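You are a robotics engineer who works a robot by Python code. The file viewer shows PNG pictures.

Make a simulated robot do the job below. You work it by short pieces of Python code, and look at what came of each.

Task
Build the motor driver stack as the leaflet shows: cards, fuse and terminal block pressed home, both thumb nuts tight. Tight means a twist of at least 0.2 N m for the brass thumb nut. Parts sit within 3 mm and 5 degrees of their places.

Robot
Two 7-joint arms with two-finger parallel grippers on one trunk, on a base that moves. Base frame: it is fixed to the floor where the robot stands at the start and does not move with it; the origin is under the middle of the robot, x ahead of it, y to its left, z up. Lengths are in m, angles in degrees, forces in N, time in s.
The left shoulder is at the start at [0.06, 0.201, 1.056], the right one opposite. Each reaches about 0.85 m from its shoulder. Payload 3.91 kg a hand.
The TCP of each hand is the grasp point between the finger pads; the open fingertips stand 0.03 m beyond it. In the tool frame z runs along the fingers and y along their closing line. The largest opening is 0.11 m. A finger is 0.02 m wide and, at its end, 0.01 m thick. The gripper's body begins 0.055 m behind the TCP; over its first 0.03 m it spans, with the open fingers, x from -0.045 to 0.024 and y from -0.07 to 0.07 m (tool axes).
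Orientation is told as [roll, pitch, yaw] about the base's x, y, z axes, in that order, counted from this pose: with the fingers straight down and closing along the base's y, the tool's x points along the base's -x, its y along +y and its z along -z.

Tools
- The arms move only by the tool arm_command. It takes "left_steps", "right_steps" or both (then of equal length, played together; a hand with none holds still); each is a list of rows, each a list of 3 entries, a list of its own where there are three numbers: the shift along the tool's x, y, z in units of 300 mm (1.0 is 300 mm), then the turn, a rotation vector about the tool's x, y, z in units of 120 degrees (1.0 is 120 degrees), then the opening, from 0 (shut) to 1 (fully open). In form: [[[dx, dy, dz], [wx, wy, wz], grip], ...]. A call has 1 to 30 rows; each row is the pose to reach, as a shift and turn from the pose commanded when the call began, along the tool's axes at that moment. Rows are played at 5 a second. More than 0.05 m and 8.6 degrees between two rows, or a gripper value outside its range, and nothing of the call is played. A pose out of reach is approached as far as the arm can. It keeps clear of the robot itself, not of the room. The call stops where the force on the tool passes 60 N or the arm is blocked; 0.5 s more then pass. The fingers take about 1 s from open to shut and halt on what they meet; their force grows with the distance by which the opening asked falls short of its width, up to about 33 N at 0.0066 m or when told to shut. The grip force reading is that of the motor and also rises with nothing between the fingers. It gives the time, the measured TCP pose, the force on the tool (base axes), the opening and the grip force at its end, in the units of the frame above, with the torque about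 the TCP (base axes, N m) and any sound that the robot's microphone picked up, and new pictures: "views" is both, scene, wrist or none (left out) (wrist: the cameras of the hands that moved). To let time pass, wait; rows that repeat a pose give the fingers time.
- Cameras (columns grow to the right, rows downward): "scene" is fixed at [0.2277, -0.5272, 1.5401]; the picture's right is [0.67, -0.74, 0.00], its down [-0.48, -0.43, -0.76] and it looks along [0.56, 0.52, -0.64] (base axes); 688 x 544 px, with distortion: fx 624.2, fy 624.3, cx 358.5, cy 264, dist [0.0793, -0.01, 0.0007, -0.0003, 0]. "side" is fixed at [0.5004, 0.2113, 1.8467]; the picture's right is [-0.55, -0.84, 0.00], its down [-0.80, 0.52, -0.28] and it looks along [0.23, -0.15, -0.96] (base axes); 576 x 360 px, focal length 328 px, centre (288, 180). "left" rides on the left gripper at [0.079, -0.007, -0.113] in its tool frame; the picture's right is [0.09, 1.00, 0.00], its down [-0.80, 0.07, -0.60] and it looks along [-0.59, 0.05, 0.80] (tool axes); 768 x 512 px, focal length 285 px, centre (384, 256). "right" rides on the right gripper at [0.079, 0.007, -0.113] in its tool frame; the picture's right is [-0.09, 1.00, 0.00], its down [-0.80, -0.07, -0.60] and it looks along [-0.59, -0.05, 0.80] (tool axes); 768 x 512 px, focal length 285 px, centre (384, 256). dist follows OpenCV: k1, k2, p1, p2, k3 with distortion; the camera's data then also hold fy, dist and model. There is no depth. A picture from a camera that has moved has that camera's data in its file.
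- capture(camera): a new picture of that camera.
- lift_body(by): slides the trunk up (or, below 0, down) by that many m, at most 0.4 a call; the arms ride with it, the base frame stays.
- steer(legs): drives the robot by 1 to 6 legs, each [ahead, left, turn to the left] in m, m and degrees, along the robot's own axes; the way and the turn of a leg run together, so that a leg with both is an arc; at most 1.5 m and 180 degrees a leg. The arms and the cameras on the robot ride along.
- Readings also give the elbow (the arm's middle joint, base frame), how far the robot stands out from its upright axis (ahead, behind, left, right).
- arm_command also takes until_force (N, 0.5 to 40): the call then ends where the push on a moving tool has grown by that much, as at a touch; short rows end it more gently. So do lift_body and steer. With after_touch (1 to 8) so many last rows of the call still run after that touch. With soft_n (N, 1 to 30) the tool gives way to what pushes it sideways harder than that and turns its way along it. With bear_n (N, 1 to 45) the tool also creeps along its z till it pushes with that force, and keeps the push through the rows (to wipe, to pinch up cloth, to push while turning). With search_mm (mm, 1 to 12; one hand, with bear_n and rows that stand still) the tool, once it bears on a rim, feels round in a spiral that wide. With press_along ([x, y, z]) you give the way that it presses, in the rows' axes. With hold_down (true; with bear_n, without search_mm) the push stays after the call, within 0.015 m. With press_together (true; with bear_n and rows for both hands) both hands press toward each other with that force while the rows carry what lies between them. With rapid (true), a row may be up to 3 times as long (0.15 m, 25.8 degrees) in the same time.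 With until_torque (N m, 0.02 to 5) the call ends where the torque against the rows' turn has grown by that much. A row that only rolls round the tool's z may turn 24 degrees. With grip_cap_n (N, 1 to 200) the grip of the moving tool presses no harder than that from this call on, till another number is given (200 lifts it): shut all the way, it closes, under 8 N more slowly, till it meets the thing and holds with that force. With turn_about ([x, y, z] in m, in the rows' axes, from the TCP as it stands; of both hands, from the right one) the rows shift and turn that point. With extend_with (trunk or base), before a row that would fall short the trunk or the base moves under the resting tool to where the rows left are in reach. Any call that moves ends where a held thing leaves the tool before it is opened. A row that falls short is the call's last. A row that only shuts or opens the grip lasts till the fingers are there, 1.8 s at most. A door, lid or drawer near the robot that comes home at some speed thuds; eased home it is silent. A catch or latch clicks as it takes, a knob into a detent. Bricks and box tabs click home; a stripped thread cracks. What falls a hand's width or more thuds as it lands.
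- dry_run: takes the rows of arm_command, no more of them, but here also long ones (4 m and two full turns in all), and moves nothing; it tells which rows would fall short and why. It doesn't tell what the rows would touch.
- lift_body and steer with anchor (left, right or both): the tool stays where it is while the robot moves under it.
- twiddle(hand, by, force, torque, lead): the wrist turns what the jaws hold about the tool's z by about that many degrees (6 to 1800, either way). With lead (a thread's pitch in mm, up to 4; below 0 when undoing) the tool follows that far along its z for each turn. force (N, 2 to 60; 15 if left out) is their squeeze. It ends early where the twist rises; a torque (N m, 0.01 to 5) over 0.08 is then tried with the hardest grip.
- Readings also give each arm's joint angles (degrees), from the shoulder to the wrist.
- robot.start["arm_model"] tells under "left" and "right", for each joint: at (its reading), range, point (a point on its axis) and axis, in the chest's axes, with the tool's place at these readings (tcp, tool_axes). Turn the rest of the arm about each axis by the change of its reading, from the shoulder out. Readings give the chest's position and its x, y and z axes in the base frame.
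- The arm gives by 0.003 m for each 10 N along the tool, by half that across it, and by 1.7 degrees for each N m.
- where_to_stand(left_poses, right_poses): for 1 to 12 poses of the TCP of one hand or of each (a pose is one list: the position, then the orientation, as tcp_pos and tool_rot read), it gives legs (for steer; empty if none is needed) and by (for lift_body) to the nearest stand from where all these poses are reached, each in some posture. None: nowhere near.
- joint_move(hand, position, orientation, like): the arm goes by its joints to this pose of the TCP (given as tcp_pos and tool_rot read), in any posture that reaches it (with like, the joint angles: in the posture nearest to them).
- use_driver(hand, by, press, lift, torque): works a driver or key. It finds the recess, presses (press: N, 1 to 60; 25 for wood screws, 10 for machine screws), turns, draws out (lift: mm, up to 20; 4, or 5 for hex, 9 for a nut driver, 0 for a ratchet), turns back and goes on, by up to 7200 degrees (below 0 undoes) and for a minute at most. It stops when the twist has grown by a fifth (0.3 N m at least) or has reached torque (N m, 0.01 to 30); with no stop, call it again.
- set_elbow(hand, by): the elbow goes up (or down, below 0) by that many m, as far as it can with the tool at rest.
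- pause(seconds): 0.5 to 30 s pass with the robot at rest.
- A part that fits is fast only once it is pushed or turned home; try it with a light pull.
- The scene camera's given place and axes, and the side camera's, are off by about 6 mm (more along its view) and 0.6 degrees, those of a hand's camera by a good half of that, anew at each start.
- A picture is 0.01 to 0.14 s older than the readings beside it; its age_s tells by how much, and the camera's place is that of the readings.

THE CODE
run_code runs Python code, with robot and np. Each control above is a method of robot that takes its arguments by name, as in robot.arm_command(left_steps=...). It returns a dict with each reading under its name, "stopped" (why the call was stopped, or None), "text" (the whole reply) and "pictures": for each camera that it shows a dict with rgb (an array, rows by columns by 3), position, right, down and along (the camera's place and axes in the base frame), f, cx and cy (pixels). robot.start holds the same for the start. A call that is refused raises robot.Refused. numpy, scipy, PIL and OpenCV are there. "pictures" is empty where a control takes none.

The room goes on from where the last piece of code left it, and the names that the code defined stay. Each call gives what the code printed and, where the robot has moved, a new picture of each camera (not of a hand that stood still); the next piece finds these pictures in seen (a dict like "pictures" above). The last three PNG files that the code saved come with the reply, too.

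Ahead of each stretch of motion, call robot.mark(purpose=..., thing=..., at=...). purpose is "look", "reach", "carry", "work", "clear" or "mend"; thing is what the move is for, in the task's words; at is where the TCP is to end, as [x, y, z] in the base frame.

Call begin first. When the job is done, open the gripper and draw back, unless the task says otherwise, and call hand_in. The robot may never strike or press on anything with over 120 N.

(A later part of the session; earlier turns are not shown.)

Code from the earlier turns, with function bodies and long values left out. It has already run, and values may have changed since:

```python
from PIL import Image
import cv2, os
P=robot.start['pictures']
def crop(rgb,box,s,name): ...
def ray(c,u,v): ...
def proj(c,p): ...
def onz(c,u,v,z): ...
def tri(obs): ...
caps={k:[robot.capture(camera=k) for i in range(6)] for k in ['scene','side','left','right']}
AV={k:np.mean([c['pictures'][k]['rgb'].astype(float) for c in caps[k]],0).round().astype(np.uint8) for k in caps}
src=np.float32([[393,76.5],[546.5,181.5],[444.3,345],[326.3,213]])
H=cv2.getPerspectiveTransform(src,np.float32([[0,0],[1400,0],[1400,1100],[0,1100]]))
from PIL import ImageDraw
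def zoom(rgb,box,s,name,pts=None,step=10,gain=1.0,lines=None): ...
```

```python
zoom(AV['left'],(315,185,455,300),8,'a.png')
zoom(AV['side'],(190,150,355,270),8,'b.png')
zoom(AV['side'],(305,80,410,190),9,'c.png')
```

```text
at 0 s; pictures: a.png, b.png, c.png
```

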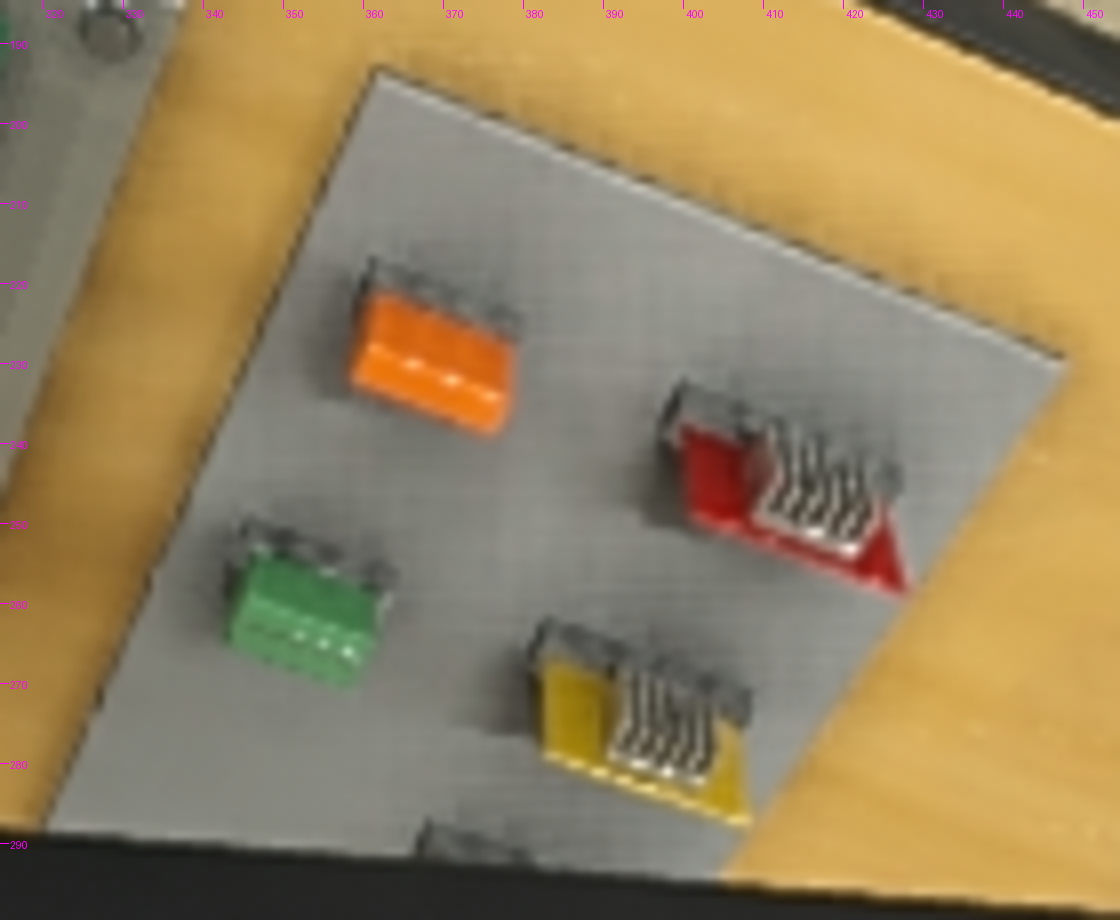

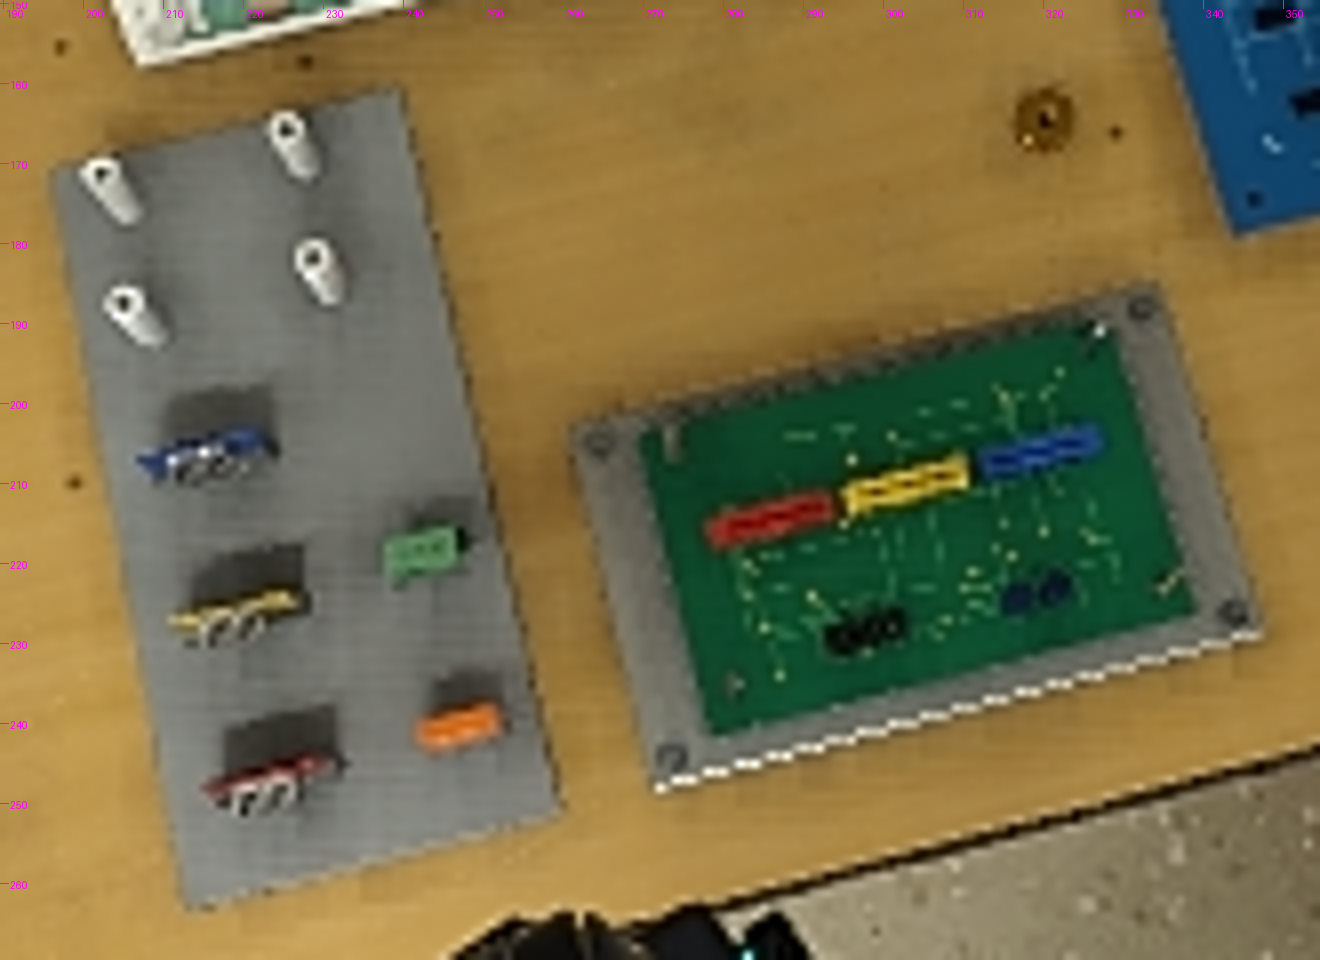

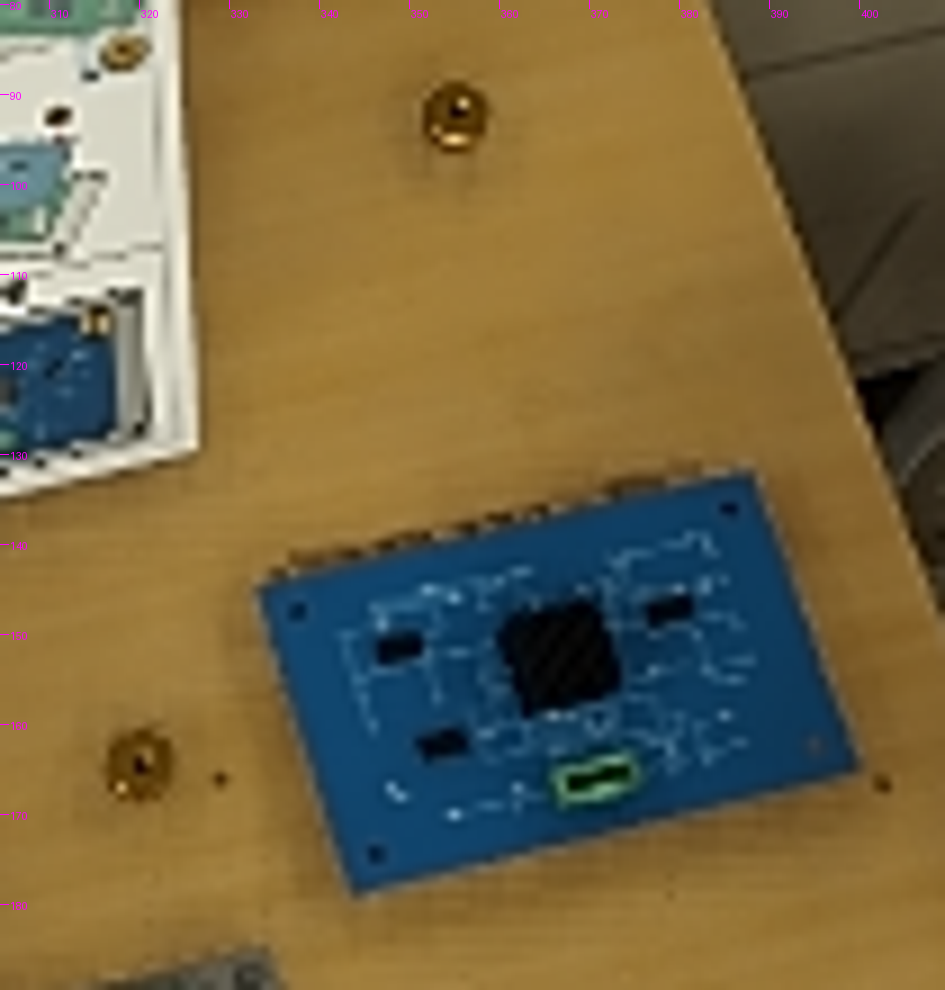

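```python
from scipy.optimize import least_squares
from scipy.spatial.transform import Rotation as Rot
OBS=[]
def add(cam,box,s,d):
    for k,(X,Y) in d.items(): OBS.append((cam,k,box[0]+(X+.5)/s-.5,box[1]+(Y+.5)/s-.5))
add('scene',(170,260),7,dict(gFL=(152,358),gBL=(638,195),gBR=(977,717),gFR=(436,938),sbFL=(221,374),sbBL=(612,238),sbBR=(902,702),sbFR=(467,870),stFL=(179,195),stBL=(588,75),stBR=(878,530),stFR=(438,695),pFL=(75,346),pBL=(652,157),pBR=(1083,815),pFR=(428,1092),bluL=(652,580),bluR=(731,704),yelR=(640,543)))
add('left',(135,95),6,dict(gFR=(164,181),gFL=(1084,557),gBL=(958,948),sbFR=(233,270),sbFL=(1017,585),sbBL=(919,905),sbBR=(225,657),stFR=(63,343),stFL=(957,695),stBL=(860,1020),stBR=(68,765),pFR=(62,55),pFL=(1220,540),pBL=(1052,988),pBR=(82,657),bluR=(245,563),bluL=(440,633),yelR=(497,657)))
add('right',(265,195),5,dict(gFR=(908,153),gBR=(790,437),sbFR=(936,195),stFR=(966,290),sbBR=(833,418),stBR=(853,507),pFR=(838,80),pBR=(708,425),bFR=(73,346),bFL=(613,443),hFR=(107,381),hFL=(573,465)))
add('scene',(330,325),5,dict(bFL=(50,305),bBL=(403,153),bBR=(800,643),bFR=(405,850),hFL=(107,317),hBL=(390,196),hBR=(730,625),hFR=(420,783),nut1=(154,96),nut2=(1143,251),dot=(172,198)))
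add('left',(0,150),6,dict(bFL=(723,319),bBL=(762,684),hFL=(664,344),hBL=(699,636),nut1=(991,608),nut2=(331,932),dot=(906,517)))
add('side',(305,80),9,dict(bBL=(256,590),bBR=(753,472),bFR=(860,768),bFL=(354,895),hBL=(297,611),hBR=(729,509),hFR=(815,743),hFL=(376,853),nut1=(141,765),nut2=(457,111),dot=(220,778)))
add('side',(190,150),8,dict(gBL=(640,433),gBR=(1108,320),gFR=(1197,611),gFL=(711,738),pBL=(568,424),pBR=(1158,281),pFR=(1264,634),pFL=(655,792),tBL=(50,168),tBR=(402,87),tFR=(563,812),tFL=(188,912),spBL=(101,173),spBR=(286,129),spFL=(123,302),spFR=(313,257),cRL=(207,790),cYL=(170,624),cBL=(138,462),dot2=(305,62),dot3=(60,47),dot4=(74,482)))
add('scene',(145,185),7,dict(tFL=(52,460),tBL=(1092,153),tBR=(1322,425),tFR=(210,790),spFL=(870,141),spBL=(1051,89),spFR=(978,279),spBR=(1164,223),cRL=(183,340),cYL=(428,270),cBL=(654,205),dot2=(1335,345),dot3=(1281,139),dot4=(679,198)))
add('left',(315,185),8,dict(tFR=(376,70),tFL=(1068,362),cRL=(908,592),cYL=(750,824)))
CAM={k:{a:b for a,b in P[k].items() if a!='rgb'} for k in P}
def adj(c,x):
    Rm=np.stack([c['right'],c['down'],c['along']],1)
    U,S,Vt=np.linalg.svd(Rm);Rm=U@Vt
    R2=Rm@Rot.from_rotvec(x[3:6]).as_matrix()
    d=dict(c);d['position']=c['position']+Rm@x[:3];d['right'],d['down'],d['along']=R2.T
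    return d
names=sorted({o[1] for o in OBS})
cams=['scene','side','left','right']
X0=np.array([tri([(CAM[c],u,v) for c,k,u,v in OBS if k==n])[0] for n in names])
def res(x):
    C={c:adj(CAM[c],x[6*i:6*i+6]) for i,c in enumerate(cams)}
    Xs=dict(zip(names,x[24:].reshape(-1,3)))
    r=[(proj(C[c],Xs[k])[0]-[u,v])/0.4 for c,k,u,v in OBS]
    pr=[x[6*i:6*i+6]/(np.array([.004,.004,.006,.007,.007,.007])*(1 if i<2 else .55)) for i in range(4)]
    lv=[]
    for g in ['g','sb','p','b','h','t','sp','dot','nut']:
        zs=np.array([Xs[n][2] for n in names if n[:-2]==g or (g in('dot','nut') and n.startswith(g))])
        lv.append((zs-zs.mean())/0.0003)
    return np.concatenate(r+pr+lv)
sol=least_squares(res,np.r_[np.zeros(24),X0.ravel()],loss='soft_l1')
np.set_printoptions(precision=4,suppress=True,linewidth=160)
print(sol.x[:24].reshape(4,6)); print(np.sqrt(np.mean(sol.fun[:2*len(OBS)]**2))*.4)
XS=dict(zip(names,sol.x[24:].reshape(-1,3)))
C0={c:adj(CAM[c],sol.x[6*i:6*i+6]) for i,c in enumerate(cams)}
e=(XS['gFL']-XS['gFR']+XS['gBL']-XS['gBR']);print('yaw',np.degrees(np.arctan2(-e[0],e[1])))
th=np.arctan2(-e[0],e[1]);Rb=Rot.from_euler('z',th).as_matrix();cen=np.mean([XS['g'+k] for k in ['FL','FR','BL','BR']],0)
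for n in names: print(n,XS[n],np.round(Rb.T@(XS[n]-cen)*1000,1))
```

```text
[[-0.001  -0.001  -0.0033  0.0078  0.0008 -0.0015]
 [ 0.0001  0.0019 -0.0001 -0.0037  0.0043  0.0005]
 [ 0.0002 -0.     -0.0015  0.0031 -0.0015 -0.0121]
 [-0.0004  0.0005  0.0069 -0.0011 -0.0012  0.0025]]
0.624346631813521
yaw -18.71922007347888
bBL [ 0.7631 -0.1458  0.8175] [ 205.4 -156.9   -3.6]
bBR [ 0.6999 -0.3306  0.8175] [ 204.9 -352.2   -3.6]
bFL [ 0.6465 -0.1064  0.8174] [  82.3 -157.    -3.7]
bFR [ 0.5833 -0.2908  0.8175] [  81.6 -351.9   -3.6]
bluL [0.6205 0.0325 0.8308] [ 13.2 -33.8   9.8]
bluR [ 0.608  -0.0075  0.8304] [ 14.1 -75.7   9.4]
cBL [0.7995 0.31   0.8482] [ 93.6 286.4  27.1]
cRL [0.6767 0.3509 0.8491] [-35.8 285.7  28. ]
cYL [0.739  0.3303 0.8485] [ 29.8 286.2  27.5]
dot [ 0.7114 -0.0967  0.8027] [ 140.7 -127.   -18.4]
dot2 [0.9236 0.1713 0.8027] [255.6 194.9 -18.4]
dot3 [0.9862 0.2545 0.8027] [288.2 293.8 -18.4]
dot4 [0.8251 0.3394 0.8027] [108.5 322.5 -18.3]
gBL [0.7078 0.1409 0.8211] [61.1 96.9 -0. ]
gBR [ 0.646  -0.0426  0.8211] [ 61.3 -96.7  -0. ]
gFL [0.5923 0.1803 0.8211] [-61.1  97.1   0. ]
gFR [ 0.5296 -0.0037  0.821 ] [-61.3 -97.3  -0. ]
hBL [ 0.7462 -0.1543  0.8186] [ 192.1 -170.4   -2.4]
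hBR [ 0.6914 -0.3142  0.8186] [ 191.6 -339.4   -2.5]
hFL [ 0.6542 -0.1224  0.8186] [  94.7 -169.7   -2.5]
hFR [ 0.5994 -0.2827  0.8187] [  94.3 -339.1   -2.4]
nut1 [ 0.7298 -0.0722  0.8159] [150.3 -97.9  -5.1]
nut2 [ 0.8844 -0.3304  0.8158] [ 379.6 -292.8   -5.3]
pBL [0.7287 0.1619 0.8087] [ 74.1 123.5 -12.4]
pBR [ 0.6488 -0.072   0.8089] [  73.5 -123.7  -12.2]
pFL [0.5895 0.2099 0.8088] [-73.2 124.2 -12.3]
pFR [ 0.5096 -0.0241  0.8087] [ -73.8 -123.   -12.4]
sbBL [0.6933 0.1326 0.8217] [49.9 84.3  0.7]
sbBR [ 0.6381 -0.0272  0.8215] [ 48.9 -84.8   0.5]
sbFL [0.6002 0.1643 0.8216] [-48.4  84.5   0.6]
sbFR [0.5454 0.0054 0.8217] [-49.3 -83.6   0.6]
spBL [0.9066 0.2649 0.8544] [209.5 278.1  33.3]
spBR [0.8826 0.1945 0.8544] [209.4 203.7  33.3]
spFL [0.8552 0.2832 0.8544] [155.  278.9  33.3]
spFR [0.831  0.2124 0.8544] [154.8 204.1  33.3]
stBL [0.692  0.133  0.8739] [48.6 84.3 52.9]
stBR [ 0.6362 -0.0272  0.8757] [ 47.2 -85.3  54.6]
stFL [0.5999 0.165  0.8775] [-48.9  85.1  56.5]
stFR [0.5456 0.0052 0.8739] [-49.  -83.7  52.9]
tBL [0.9384 0.285  0.8072] [233.1 307.3 -13.9]
tBR [0.8904 0.1438 0.8072] [233.  158.2 -13.9]
tFL [0.6484 0.3831 0.8072] [-73.  307.2 -13.9]
tFR [0.6007 0.2436 0.8071] [-73.4 159.8 -14. ]
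yelR [0.6263 0.0436 0.83  ] [ 15.1 -21.5   8.9]
at 0 s; pictures: none, as the robot has not moved
```

```python
def tb(p): return np.round(Rb.T@(np.array(p)-np.r_[cen[:2],0])*1000,1)
def bt(x,y,z): return np.r_[cen[:2],0]+Rb@np.array([x,y,z])/1000
print('robot',tb([0,0,0]))
for u,v in [(245,132),(500,193),(760,262)]: print('edge',tb(onz(C0['right'],u,v,0.803)))
for u,v in [(329,110),(344,113),(655,195),(671,203)]: print('foot R',tb(onz(C0['right'],u,v,0.03)))
for u,v in [(210,43),(235,48),(552,208),(568,217),(745,305)]: print('foot L',tb(onz(C0['left'],u,v,0.03)))
for z in (0.05,0.15,0.25): print('base',z,[onz(C0['right'],u,v,z) for u,v in [(360,24),(440,17)]],[onz(C0['side'],u,v,z) for u,v in [(380,279),(330,312)]])
for nm,o in dict(lTL=[(393,76.5),(175,75)],lTR=[(546.5,181.5),(323,43)],lBR=[(444.3,345),(326.5,129.5)],lBL=[(326.3,213),(207,158)]).items():
    p,r=tri([(C0['scene'],*o[0]),(C0['side'],*o[1])]);print(nm,tb(p),r)
yw=np.degrees(th)
L=[list(bt(*p))+[0,0,yw+a] for p,a in [((-36,264,860),-90),((94,264,860),-90),((14,-54,870),-90),((209,278,870),-45),((-49,-84,900),-45),((49,-84,900),-45),((-49,84,900),-45)]]
Rr=[list(bt(*p))+[0,0,yw+a] for p,a in [((143,-254,860),0),((0,0,910),0),((380,-293,840),0),((150,-98,840),0),((-49,84,910),0)]]
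print(robot.where_to_stand(left_poses=L,right_poses=Rr))
zoom(AV['side'],(280,200,576,360),4,'a.png',step=20,gain=1.6)
```

```text
robot [-564.1 -263.7    0. ]
edge [-124.9 -405.1  803. ]
edge [-124.3  -30.7  803. ]
edge [-111.3  488.5  803. ]
foot R [ -22.5 -399.5   30. ]
foot R [ -25.4 -343.4   30. ]
foot R [ -18.7 1051.9   30. ]
foot R [  -2.8 1152.8   30. ]
foot L [ -14.  -412.6   30. ]
foot L [ -34.1 -335.7   30. ]
foot L [ -17.7 1040.    30. ]
foot L [ -12.9 1139.4   30. ]
foot L [  -2.4 2483.    30. ]
base 0.05 [array([ 0.2339, -0.1505,  0.05  ]), array([0.24  , 0.1008, 0.05  ])] [array([ 0.2099, -0.1835,  0.05  ]), array([0.2217, 0.129 , 0.05  ])]
base 0.15 [array([ 0.2391, -0.1445,  0.15  ]), array([0.2447, 0.0852, 0.15  ])] [array([ 0.226 , -0.1615,  0.15  ]), array([0.2371, 0.1336, 0.15  ])]
base 0.25 [array([ 0.2443, -0.1384,  0.25  ]), array([0.2494, 0.0696, 0.25  ])] [array([ 0.242 , -0.1394,  0.25  ]), array([0.2525, 0.1382, 0.25  ])]
lTL [ 418.3  261.6 1065.7] [array([ 0.4, -0.3]), array([0. , 0.4])]
lTR [ 417.1 -156.2 1067.3] [array([ 0.2, -0.2]), array([-0. ,  0.1])]
lBR [ 270.9 -155.4  805.1] [array([-0.4,  0.2]), array([-0. , -0.2])]
lBL [269.8 262.9 805.7] [array([-0.1,  0. ]), array([-0., -0.])]
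{'stopped': None, 'text': 'legs: [[0.45, 0.075, 0.0]]\nby: -0.2', 'legs': [[0.45, 0.075, 0.0]], 'by': -0.2, 'pictures': {}}
at 0 s; pictures: scene, side, a.png
```

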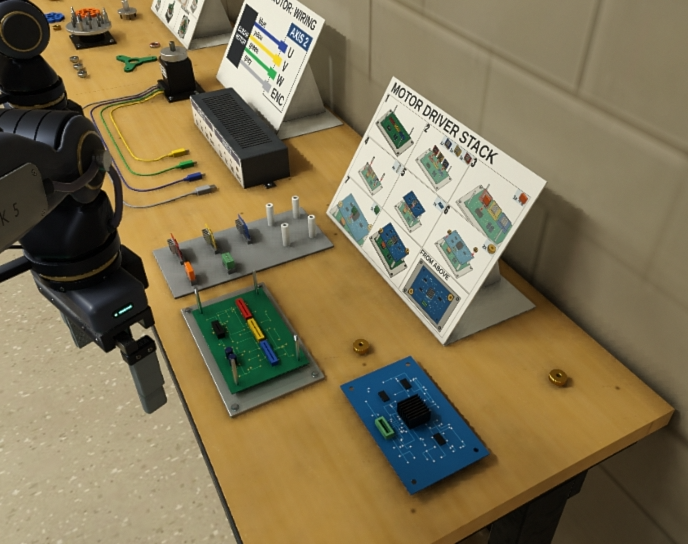

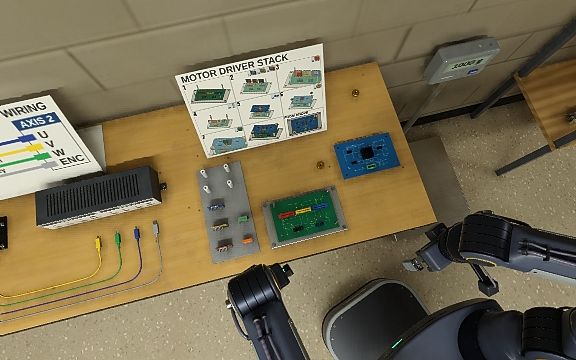

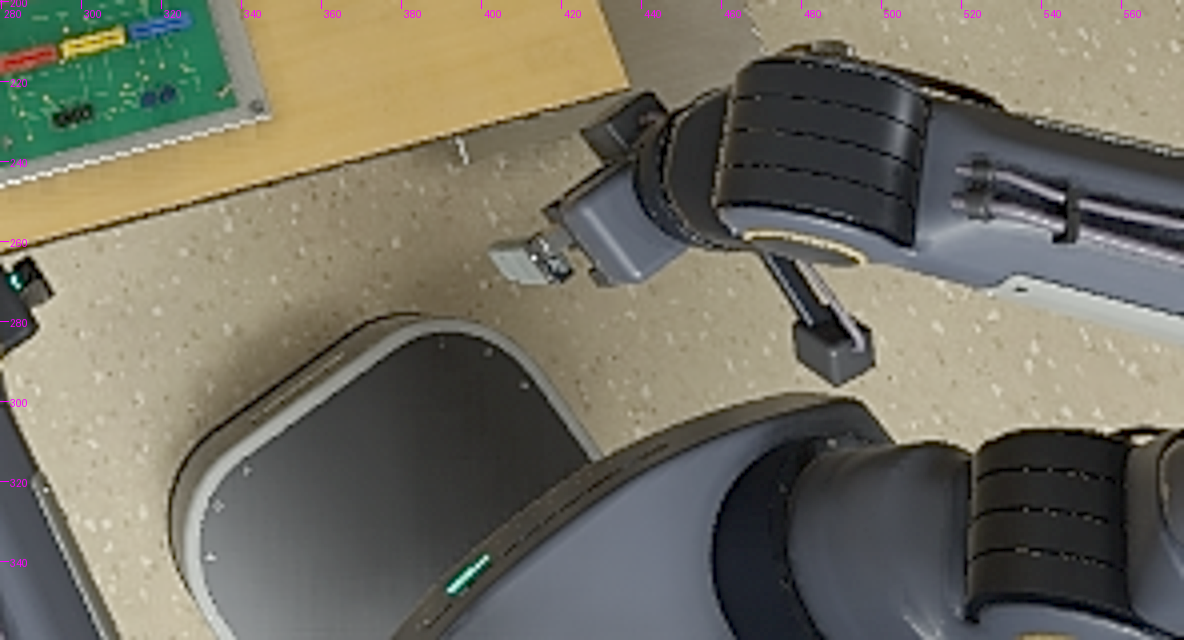

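```python
for z in (0.6,0.7,0.8,0.9,1.0): print(z,[np.round(onz(C0['side'],u,v,z)[:2],3) for u,v in [(378,360),(400,335),(430,313),(460,303),(485,298),(396,343)]])
AM=robot.start['arm_model']
def fk(h,q):
    m=AM[h];Rm=np.eye(3);t=np.zeros(3);pts=[]
    for i in range(7):
        a=np.array(m['axis'][i]);p=np.array(m['point'][i])
        pts.append(Rm@p+t)
        Ri=Rot.from_rotvec(a/np.linalg.norm(a)*np.radians(q[i]-m['at'][i])).as_matrix()
        t=Rm@(p-Ri@p)+t;Rm=Rm@Ri
    return Rm@np.array(m['tcp'])+t,Rm@np.array(m['tool_axes']).T,pts
R0=np.diag([-1.,1,-1])
def RM(rpy): return Rot.from_euler('xyz',rpy,degrees=True).as_matrix()@R0
def ik(h,p,Rm,q0=None):
    m=AM[h];q0=np.array(m['at'] if q0 is None else q0,float);lo,hi=np.array(m['range']).T
    def f(q):
        a,b,_=fk(h,q);return np.r_[(a-p)*1000,Rot.from_matrix(b@Rm.T).as_rotvec()*300,(q-q0)*0.01]
    s=least_squares(f,np.clip(q0,lo+3,hi-3),bounds=(lo+2,hi-2));return s.x,np.linalg.norm(s.fun[:6])
def check(st,zc=1.056):
    Rs=Rot.from_euler('z',st[2],degrees=True).as_matrix()
    for h,lst in [('left',[((-36,264,860),-90),((94,264,860),-90),((14,54,870),-90),((14,-54,870),-90),((14,-54,870),90),((209,278,870),-45),((-49,-84,900),-45),((49,-84,900),-45),((-49,84,900),-45),((-40,0,910),0)]),('right',[((143,-254,860),0),((0,0,910),0),((380,-293,840),0),((150,-98,840),0),((-49,84,910),0),((49,-84,910),0)])]:
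        for p,a in lst:
            q,e=ik(h,Rs.T@(np.array(p)/1000-[st[0],st[1],zc]),RM([0,0,a-st[2]]))
            print(h,p,a,np.round(q),round(e,1))
check((-0.37,0.0,0));print();check((-0.35,-0.03,15))
```

```text
0.6 [array([0.092, 0.106]), array([ 0.112, -0.006]), array([ 0.11, -0.14]), array([ 0.077, -0.251]), array([ 0.04 , -0.338]), array([0.1  , 0.021])]
0.7 [array([0.124, 0.114]), array([0.143, 0.011]), array([ 0.141, -0.112]), array([ 0.11 , -0.214]), array([ 0.077, -0.294]), array([0.132, 0.036])]
0.8 [array([0.157, 0.123]), array([0.174, 0.029]), array([ 0.172, -0.084]), array([ 0.144, -0.177]), array([ 0.114, -0.249]), array([0.164, 0.052])]
0.9 [array([0.19 , 0.131]), array([0.205, 0.046]), array([ 0.203, -0.055]), array([ 0.178, -0.14 ]), array([ 0.15 , -0.205]), array([0.196, 0.067])]
1.0 [array([0.222, 0.14 ]), array([0.236, 0.064]), array([ 0.235, -0.027]), array([ 0.212, -0.103]), array([ 0.187, -0.161]), array([0.228, 0.082])]
left (-36, 264, 860) -90 [ 20.  25.  10. 129. -49.  33. -58.] 0.0
left (94, 264, 860) -90 [ 19.  39.  15. 102. -43.  46. -66.] 0.0
left (14, 54, 870) -90 [-10.  44.  18. 113. -47.  44. -26.] 0.0
left (14, -54, 870) -90 [-23.  54.  19. 101. -43.  49. -19.] 0.0
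left (14, -54, 870) 90 [-59.  57. -30. 101.  14.  40. 117.] 0.0
left (209, 278, 870) -45 [ 11.  51.   7.  72. -30.  59. -35.] 0.0
left (-49, -84, 900) -45 [-39.  48.  11. 106. -31.  46.  28.] 0.0
left (49, -84, 900) -45 [-31.  55.  10.  89. -30.  54.  15.] 0.0
left (-49, 84, 900) -45 [-18.  30.   9. 127. -38.  39.  14.] 0.0
left (-40, 0, 910) 0 [-39.  38.  -2. 116. -23.  41.  57.] 0.0
right (143, -254, 860) 0 [  5.  44.  -2.  91. -26.  47.  13.] 0.0
right (0, 0, 910) 0 [-34.  41.   0. 109. -24.  44.  54.] 0.0
right (380, -293, 840) 0 [  7.  87.  -4.   4. -16.  83.  -7.] 39.9
right (150, -98, 840) 0 [-12.  55.  -1.  87. -27.  46.  31.] 0.0
right (-49, 84, 910) 0 [-46.  46.   2. 106. -21.  45.  65.] 0.0
right (49, -84, 910) 0 [-21.  37.  -1. 108. -26.  45.  40.] 0.0

left (-36, 264, 860) -90 [ 14.  33.  17. 121. -51.  39. -61.] 0.0
left (94, 264, 860) -90 [  9.  48.  19.  93. -45.  52. -69.] 0.0
left (14, 54, 870) -90 [-17.  50.  22. 108. -48.  47. -32.] 0.0
left (14, -54, 870) -90 [-31.  59.  22.  97. -44.  51. -24.] 0.0
left (14, -54, 870) 90 [-64.  59. -24.  97.  11.  42. 114.] 0.0
left (209, 278, 870) -45 [ -1.  62.   9.  60. -32.  65. -39.] 0.0
left (-49, -84, 900) -45 [-45.  52.  15. 104. -32.  47.  22.] 0.0
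left (49, -84, 900) -45 [-39.  60.  14.  86. -31.  56.  10.] 0.0
left (-49, 84, 900) -45 [-22.  36.  14. 122. -39.  41.   8.] 0.0
left (-40, 0, 910) 0 [-43.  42.   3. 113. -24.  42.  51.] 0.0
right (143, -254, 860) 0 [ 14.  31.  -8. 107. -25.  37.  14.] 0.0
right (0, 0, 910) 0 [-32.  33.  -5. 120. -24.  39.  63.] 0.0
right (380, -293, 840) 0 [ 22.  69.   1.  30. -20.  74.  -2.] 0.0
right (150, -98, 840) 0 [ -5.  44.  -7. 102. -26.  37.  37.] 0.0
right (-49, 84, 910) 0 [-45.  41.  -3. 114. -19.  41.  74.] 0.0
right (49, -84, 910) 0 [-17.  27.  -7. 121. -26.  40.  47.] 0.0
at 0 s; pictures: none, as the robot has not moved
```

```python
import pickle
VIEWS=[]
for k in ['left','right']:
    VIEWS.append(dict(cam=k,c=CAM[k],rgb=AV[k],tcp=np.array(robot.start[k+'_tcp_pos']),rot=np.array(robot.start[k+'_tool_rot']),tag='start'))
g=bt(-360,-40,0);print(g)
robot.mark(purpose='reach',thing='red card',at=[float(a) for a in np.array(robot.start['left_tcp_pos'])+[g[0],g[1],0]])
r=robot.steer(legs=[[round(float(g[0]),3),round(float(g[1])-0.003,3),0]])
print(r['text'])
```

```text
[0.2651 0.1464 0.    ]
t: 2.1
left_tcp_pos: [0.7659, 0.4113, 1.0822]
left_tool_rot: [0.0, -0.1, 0.0]
left_contact_force: [0.5, -0.4, 0.6]
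left_wrist_torque: [0.03, -0.03, 0.0]
left_opening: 0.1099
left_finger_force: 0.0
left_joint angles: [-1.9, 24.0, 0.1, 78.6, -20.4, 78.8, 6.2]
left_elbow: [0.4629, 0.445, 1.3486]
right_tcp_pos: [0.6288, 0.0561, 1.1033]
right_tool_rot: [0.0, 0.0, 0.0]
right_contact_force: [0.1, -0.1, -0.5]
right_wrist_torque: [0.03, -0.03, 0.01]
right_opening: 0.1101
right_finger_force: 0.1
right_joint angles: [-28.7, 13.4, 4.7, 101.4, -18.2, 77.3, 39.3]
right_elbow: [0.3904, -0.1358, 1.3802]
trunk travel left (down, up): [-0.5, 0.09]
robot x, y, heading: [0.2619, 0.1399, 0.2]
stands out: [0.548, 0.287, 0.367, 0.351]
chest position: [0.2638, 0.1422, 1.0557]
chest axes: [[1.0, -0.0001, -0.0008], [0.0001, 1.0, 0.0002], [0.0008, -0.0002, 1.0]]
at 2 s; pictures: scene, right, left, side
```

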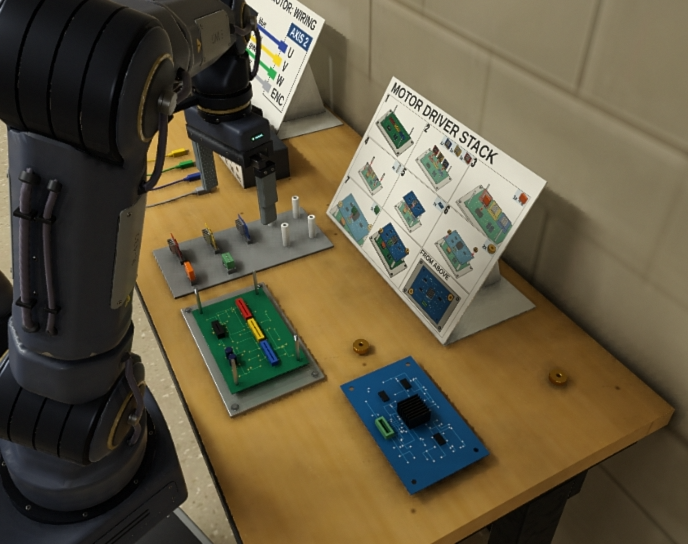

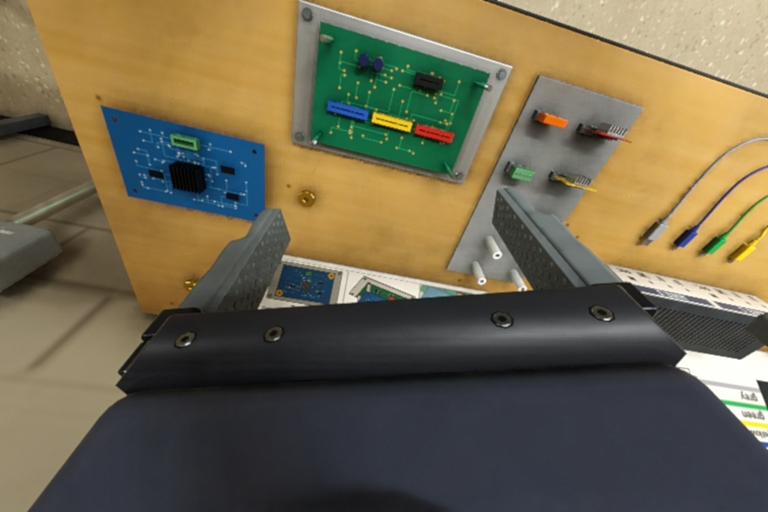

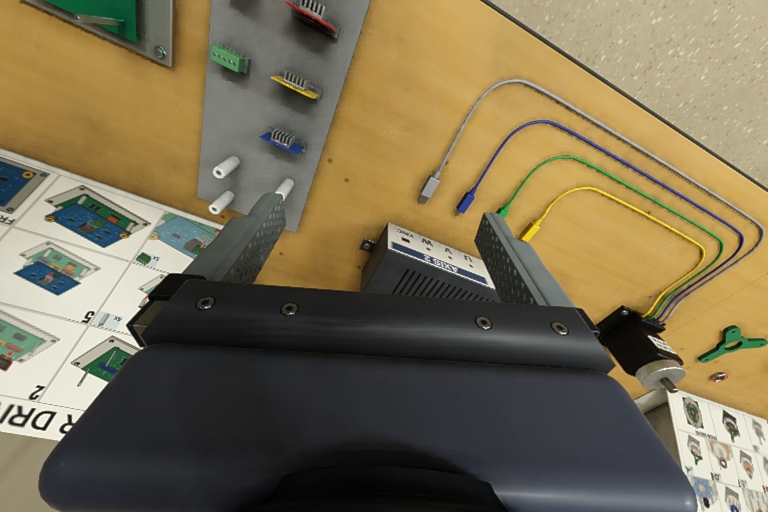

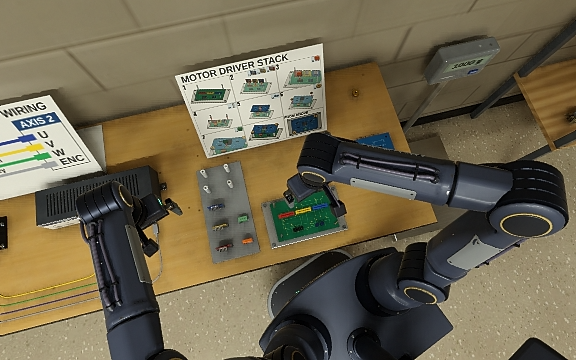

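```python
def grab(k,r,tag,n=4):
    cs=[robot.capture(camera=k)['pictures'][k] for i in range(n)]
    rgb=np.mean([c['rgb'].astype(float) for c in cs],0).round().astype(np.uint8)
    v=dict(cam=k,c={a:b for a,b in cs[0].items() if a!='rgb'},rgb=rgb,tag=tag)
    if k in('left','right'): v['tcp']=np.array(r[k+'_tcp_pos']);v['rot']=np.array(r[k+'_tool_rot'])
    VIEWS.append(v);return v
vl=grab('left',r,'drv');vr=grab('right',r,'drv')
for v in VIEWS:
    Rt=RM(v['rot']);print(v['cam'],v['tag'],Rt.T@(v['c']['position']-v['tcp']),Rt.T@v['c']['right'],Rt.T@v['c']['along'])
zoom(vr['rgb'],(285,0,525,190),6,'a.png')
zoom(vl['rgb'],(190,0,380,240),5,'b.png',gain=1.2)
Image.fromarray(vl['rgb'][140:440,0:260][::-1,::-1]).resize((1040,1200),Image.BICUBIC).save('c.png')
```

```text
left start [ 0.0789 -0.0072 -0.1141] [0.0876 0.9961 0.0006] [-0.593   0.0517  0.8035]
right start [ 0.078   0.0065 -0.1124] [-0.0892  0.996   0.    ] [-0.5928 -0.0531  0.8036]
left drv [ 0.0787 -0.0065 -0.1128] [ 0.0868  0.9963 -0.0003] [-0.5904  0.0516  0.8054]
right drv [ 0.0775  0.0063 -0.1135] [-0.0878  0.9962 -0.0008] [-0.5929 -0.0517  0.8036]
at 2 s; pictures: a.png, b.png, c.png
```

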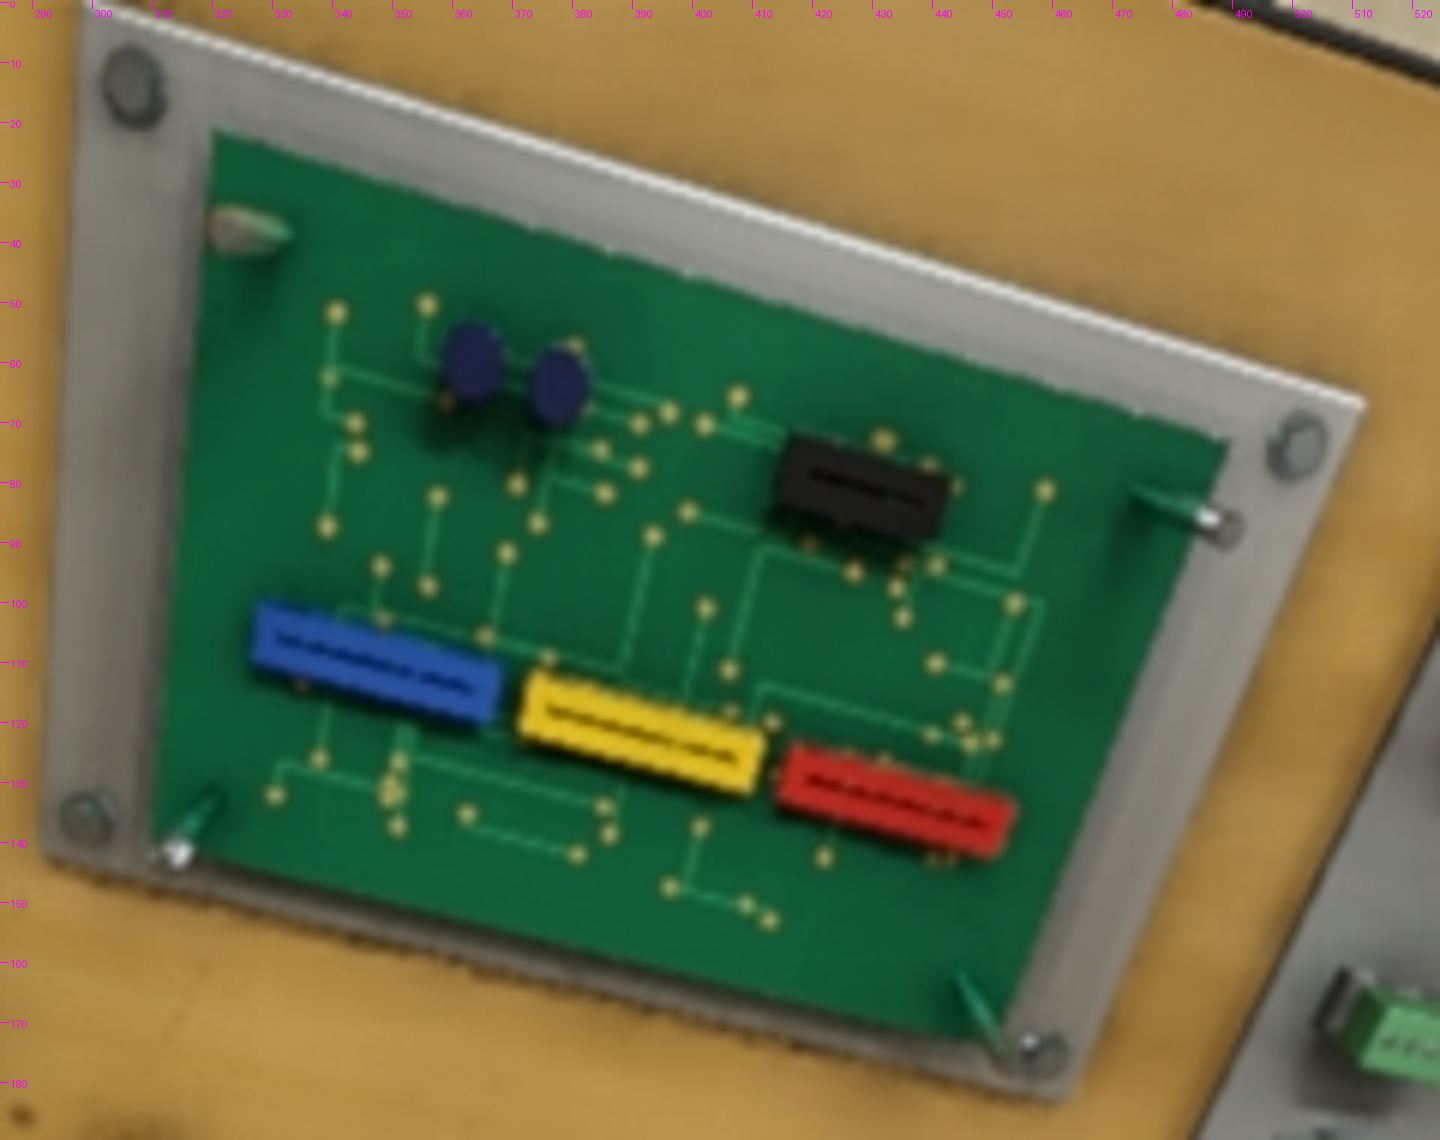

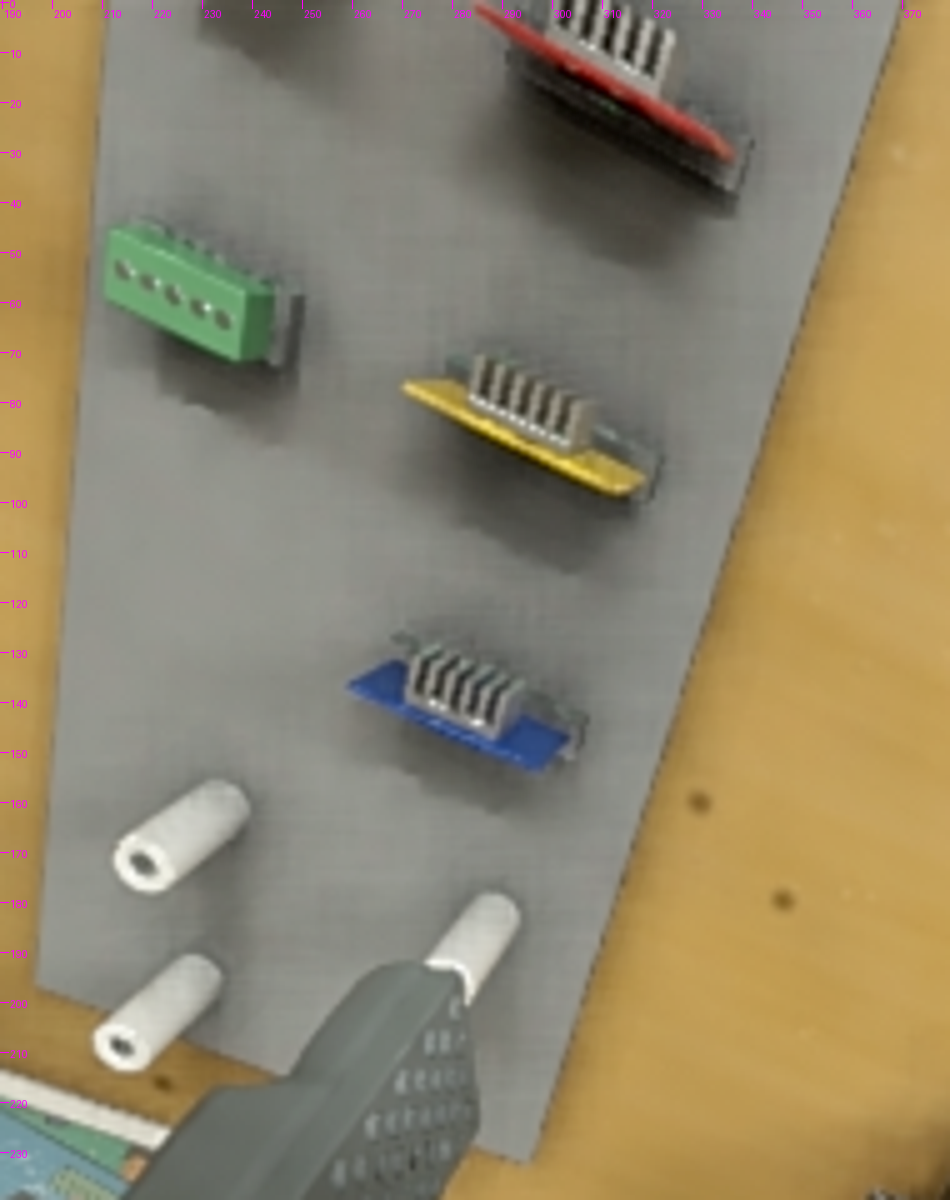

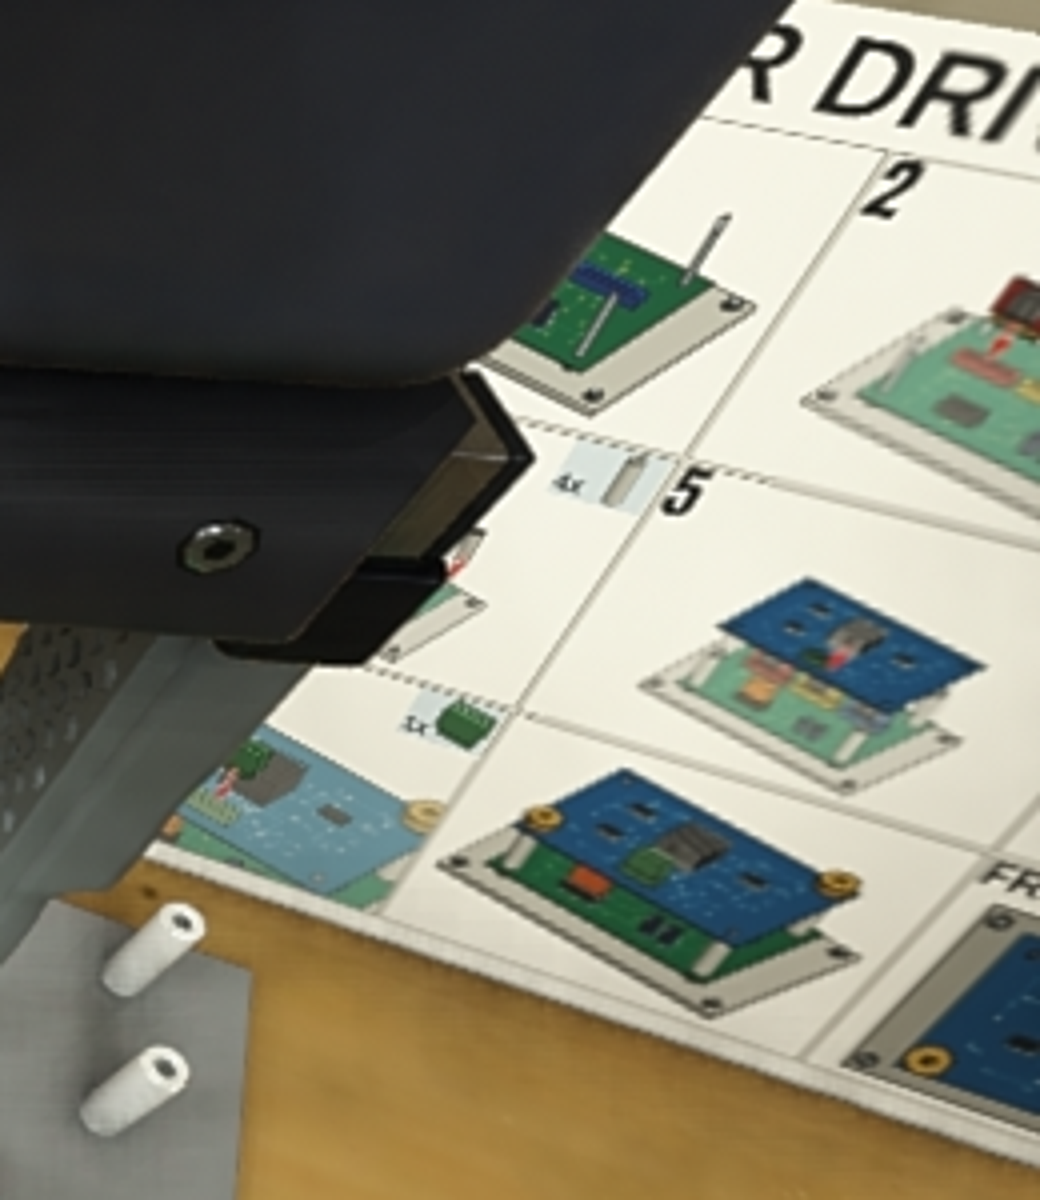

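```python
zoom(vr['rgb'],(440,65,660,300),5,'a.png',gain=1.2)
zoom(vr['rgb'],(90,85,330,230),6,'b.png',gain=1.3)
zoom(vl['rgb'],(0,0,190,80),6,'c.png',gain=1.2)
```

```text
at 2 s; pictures: a.png, b.png, c.png
```

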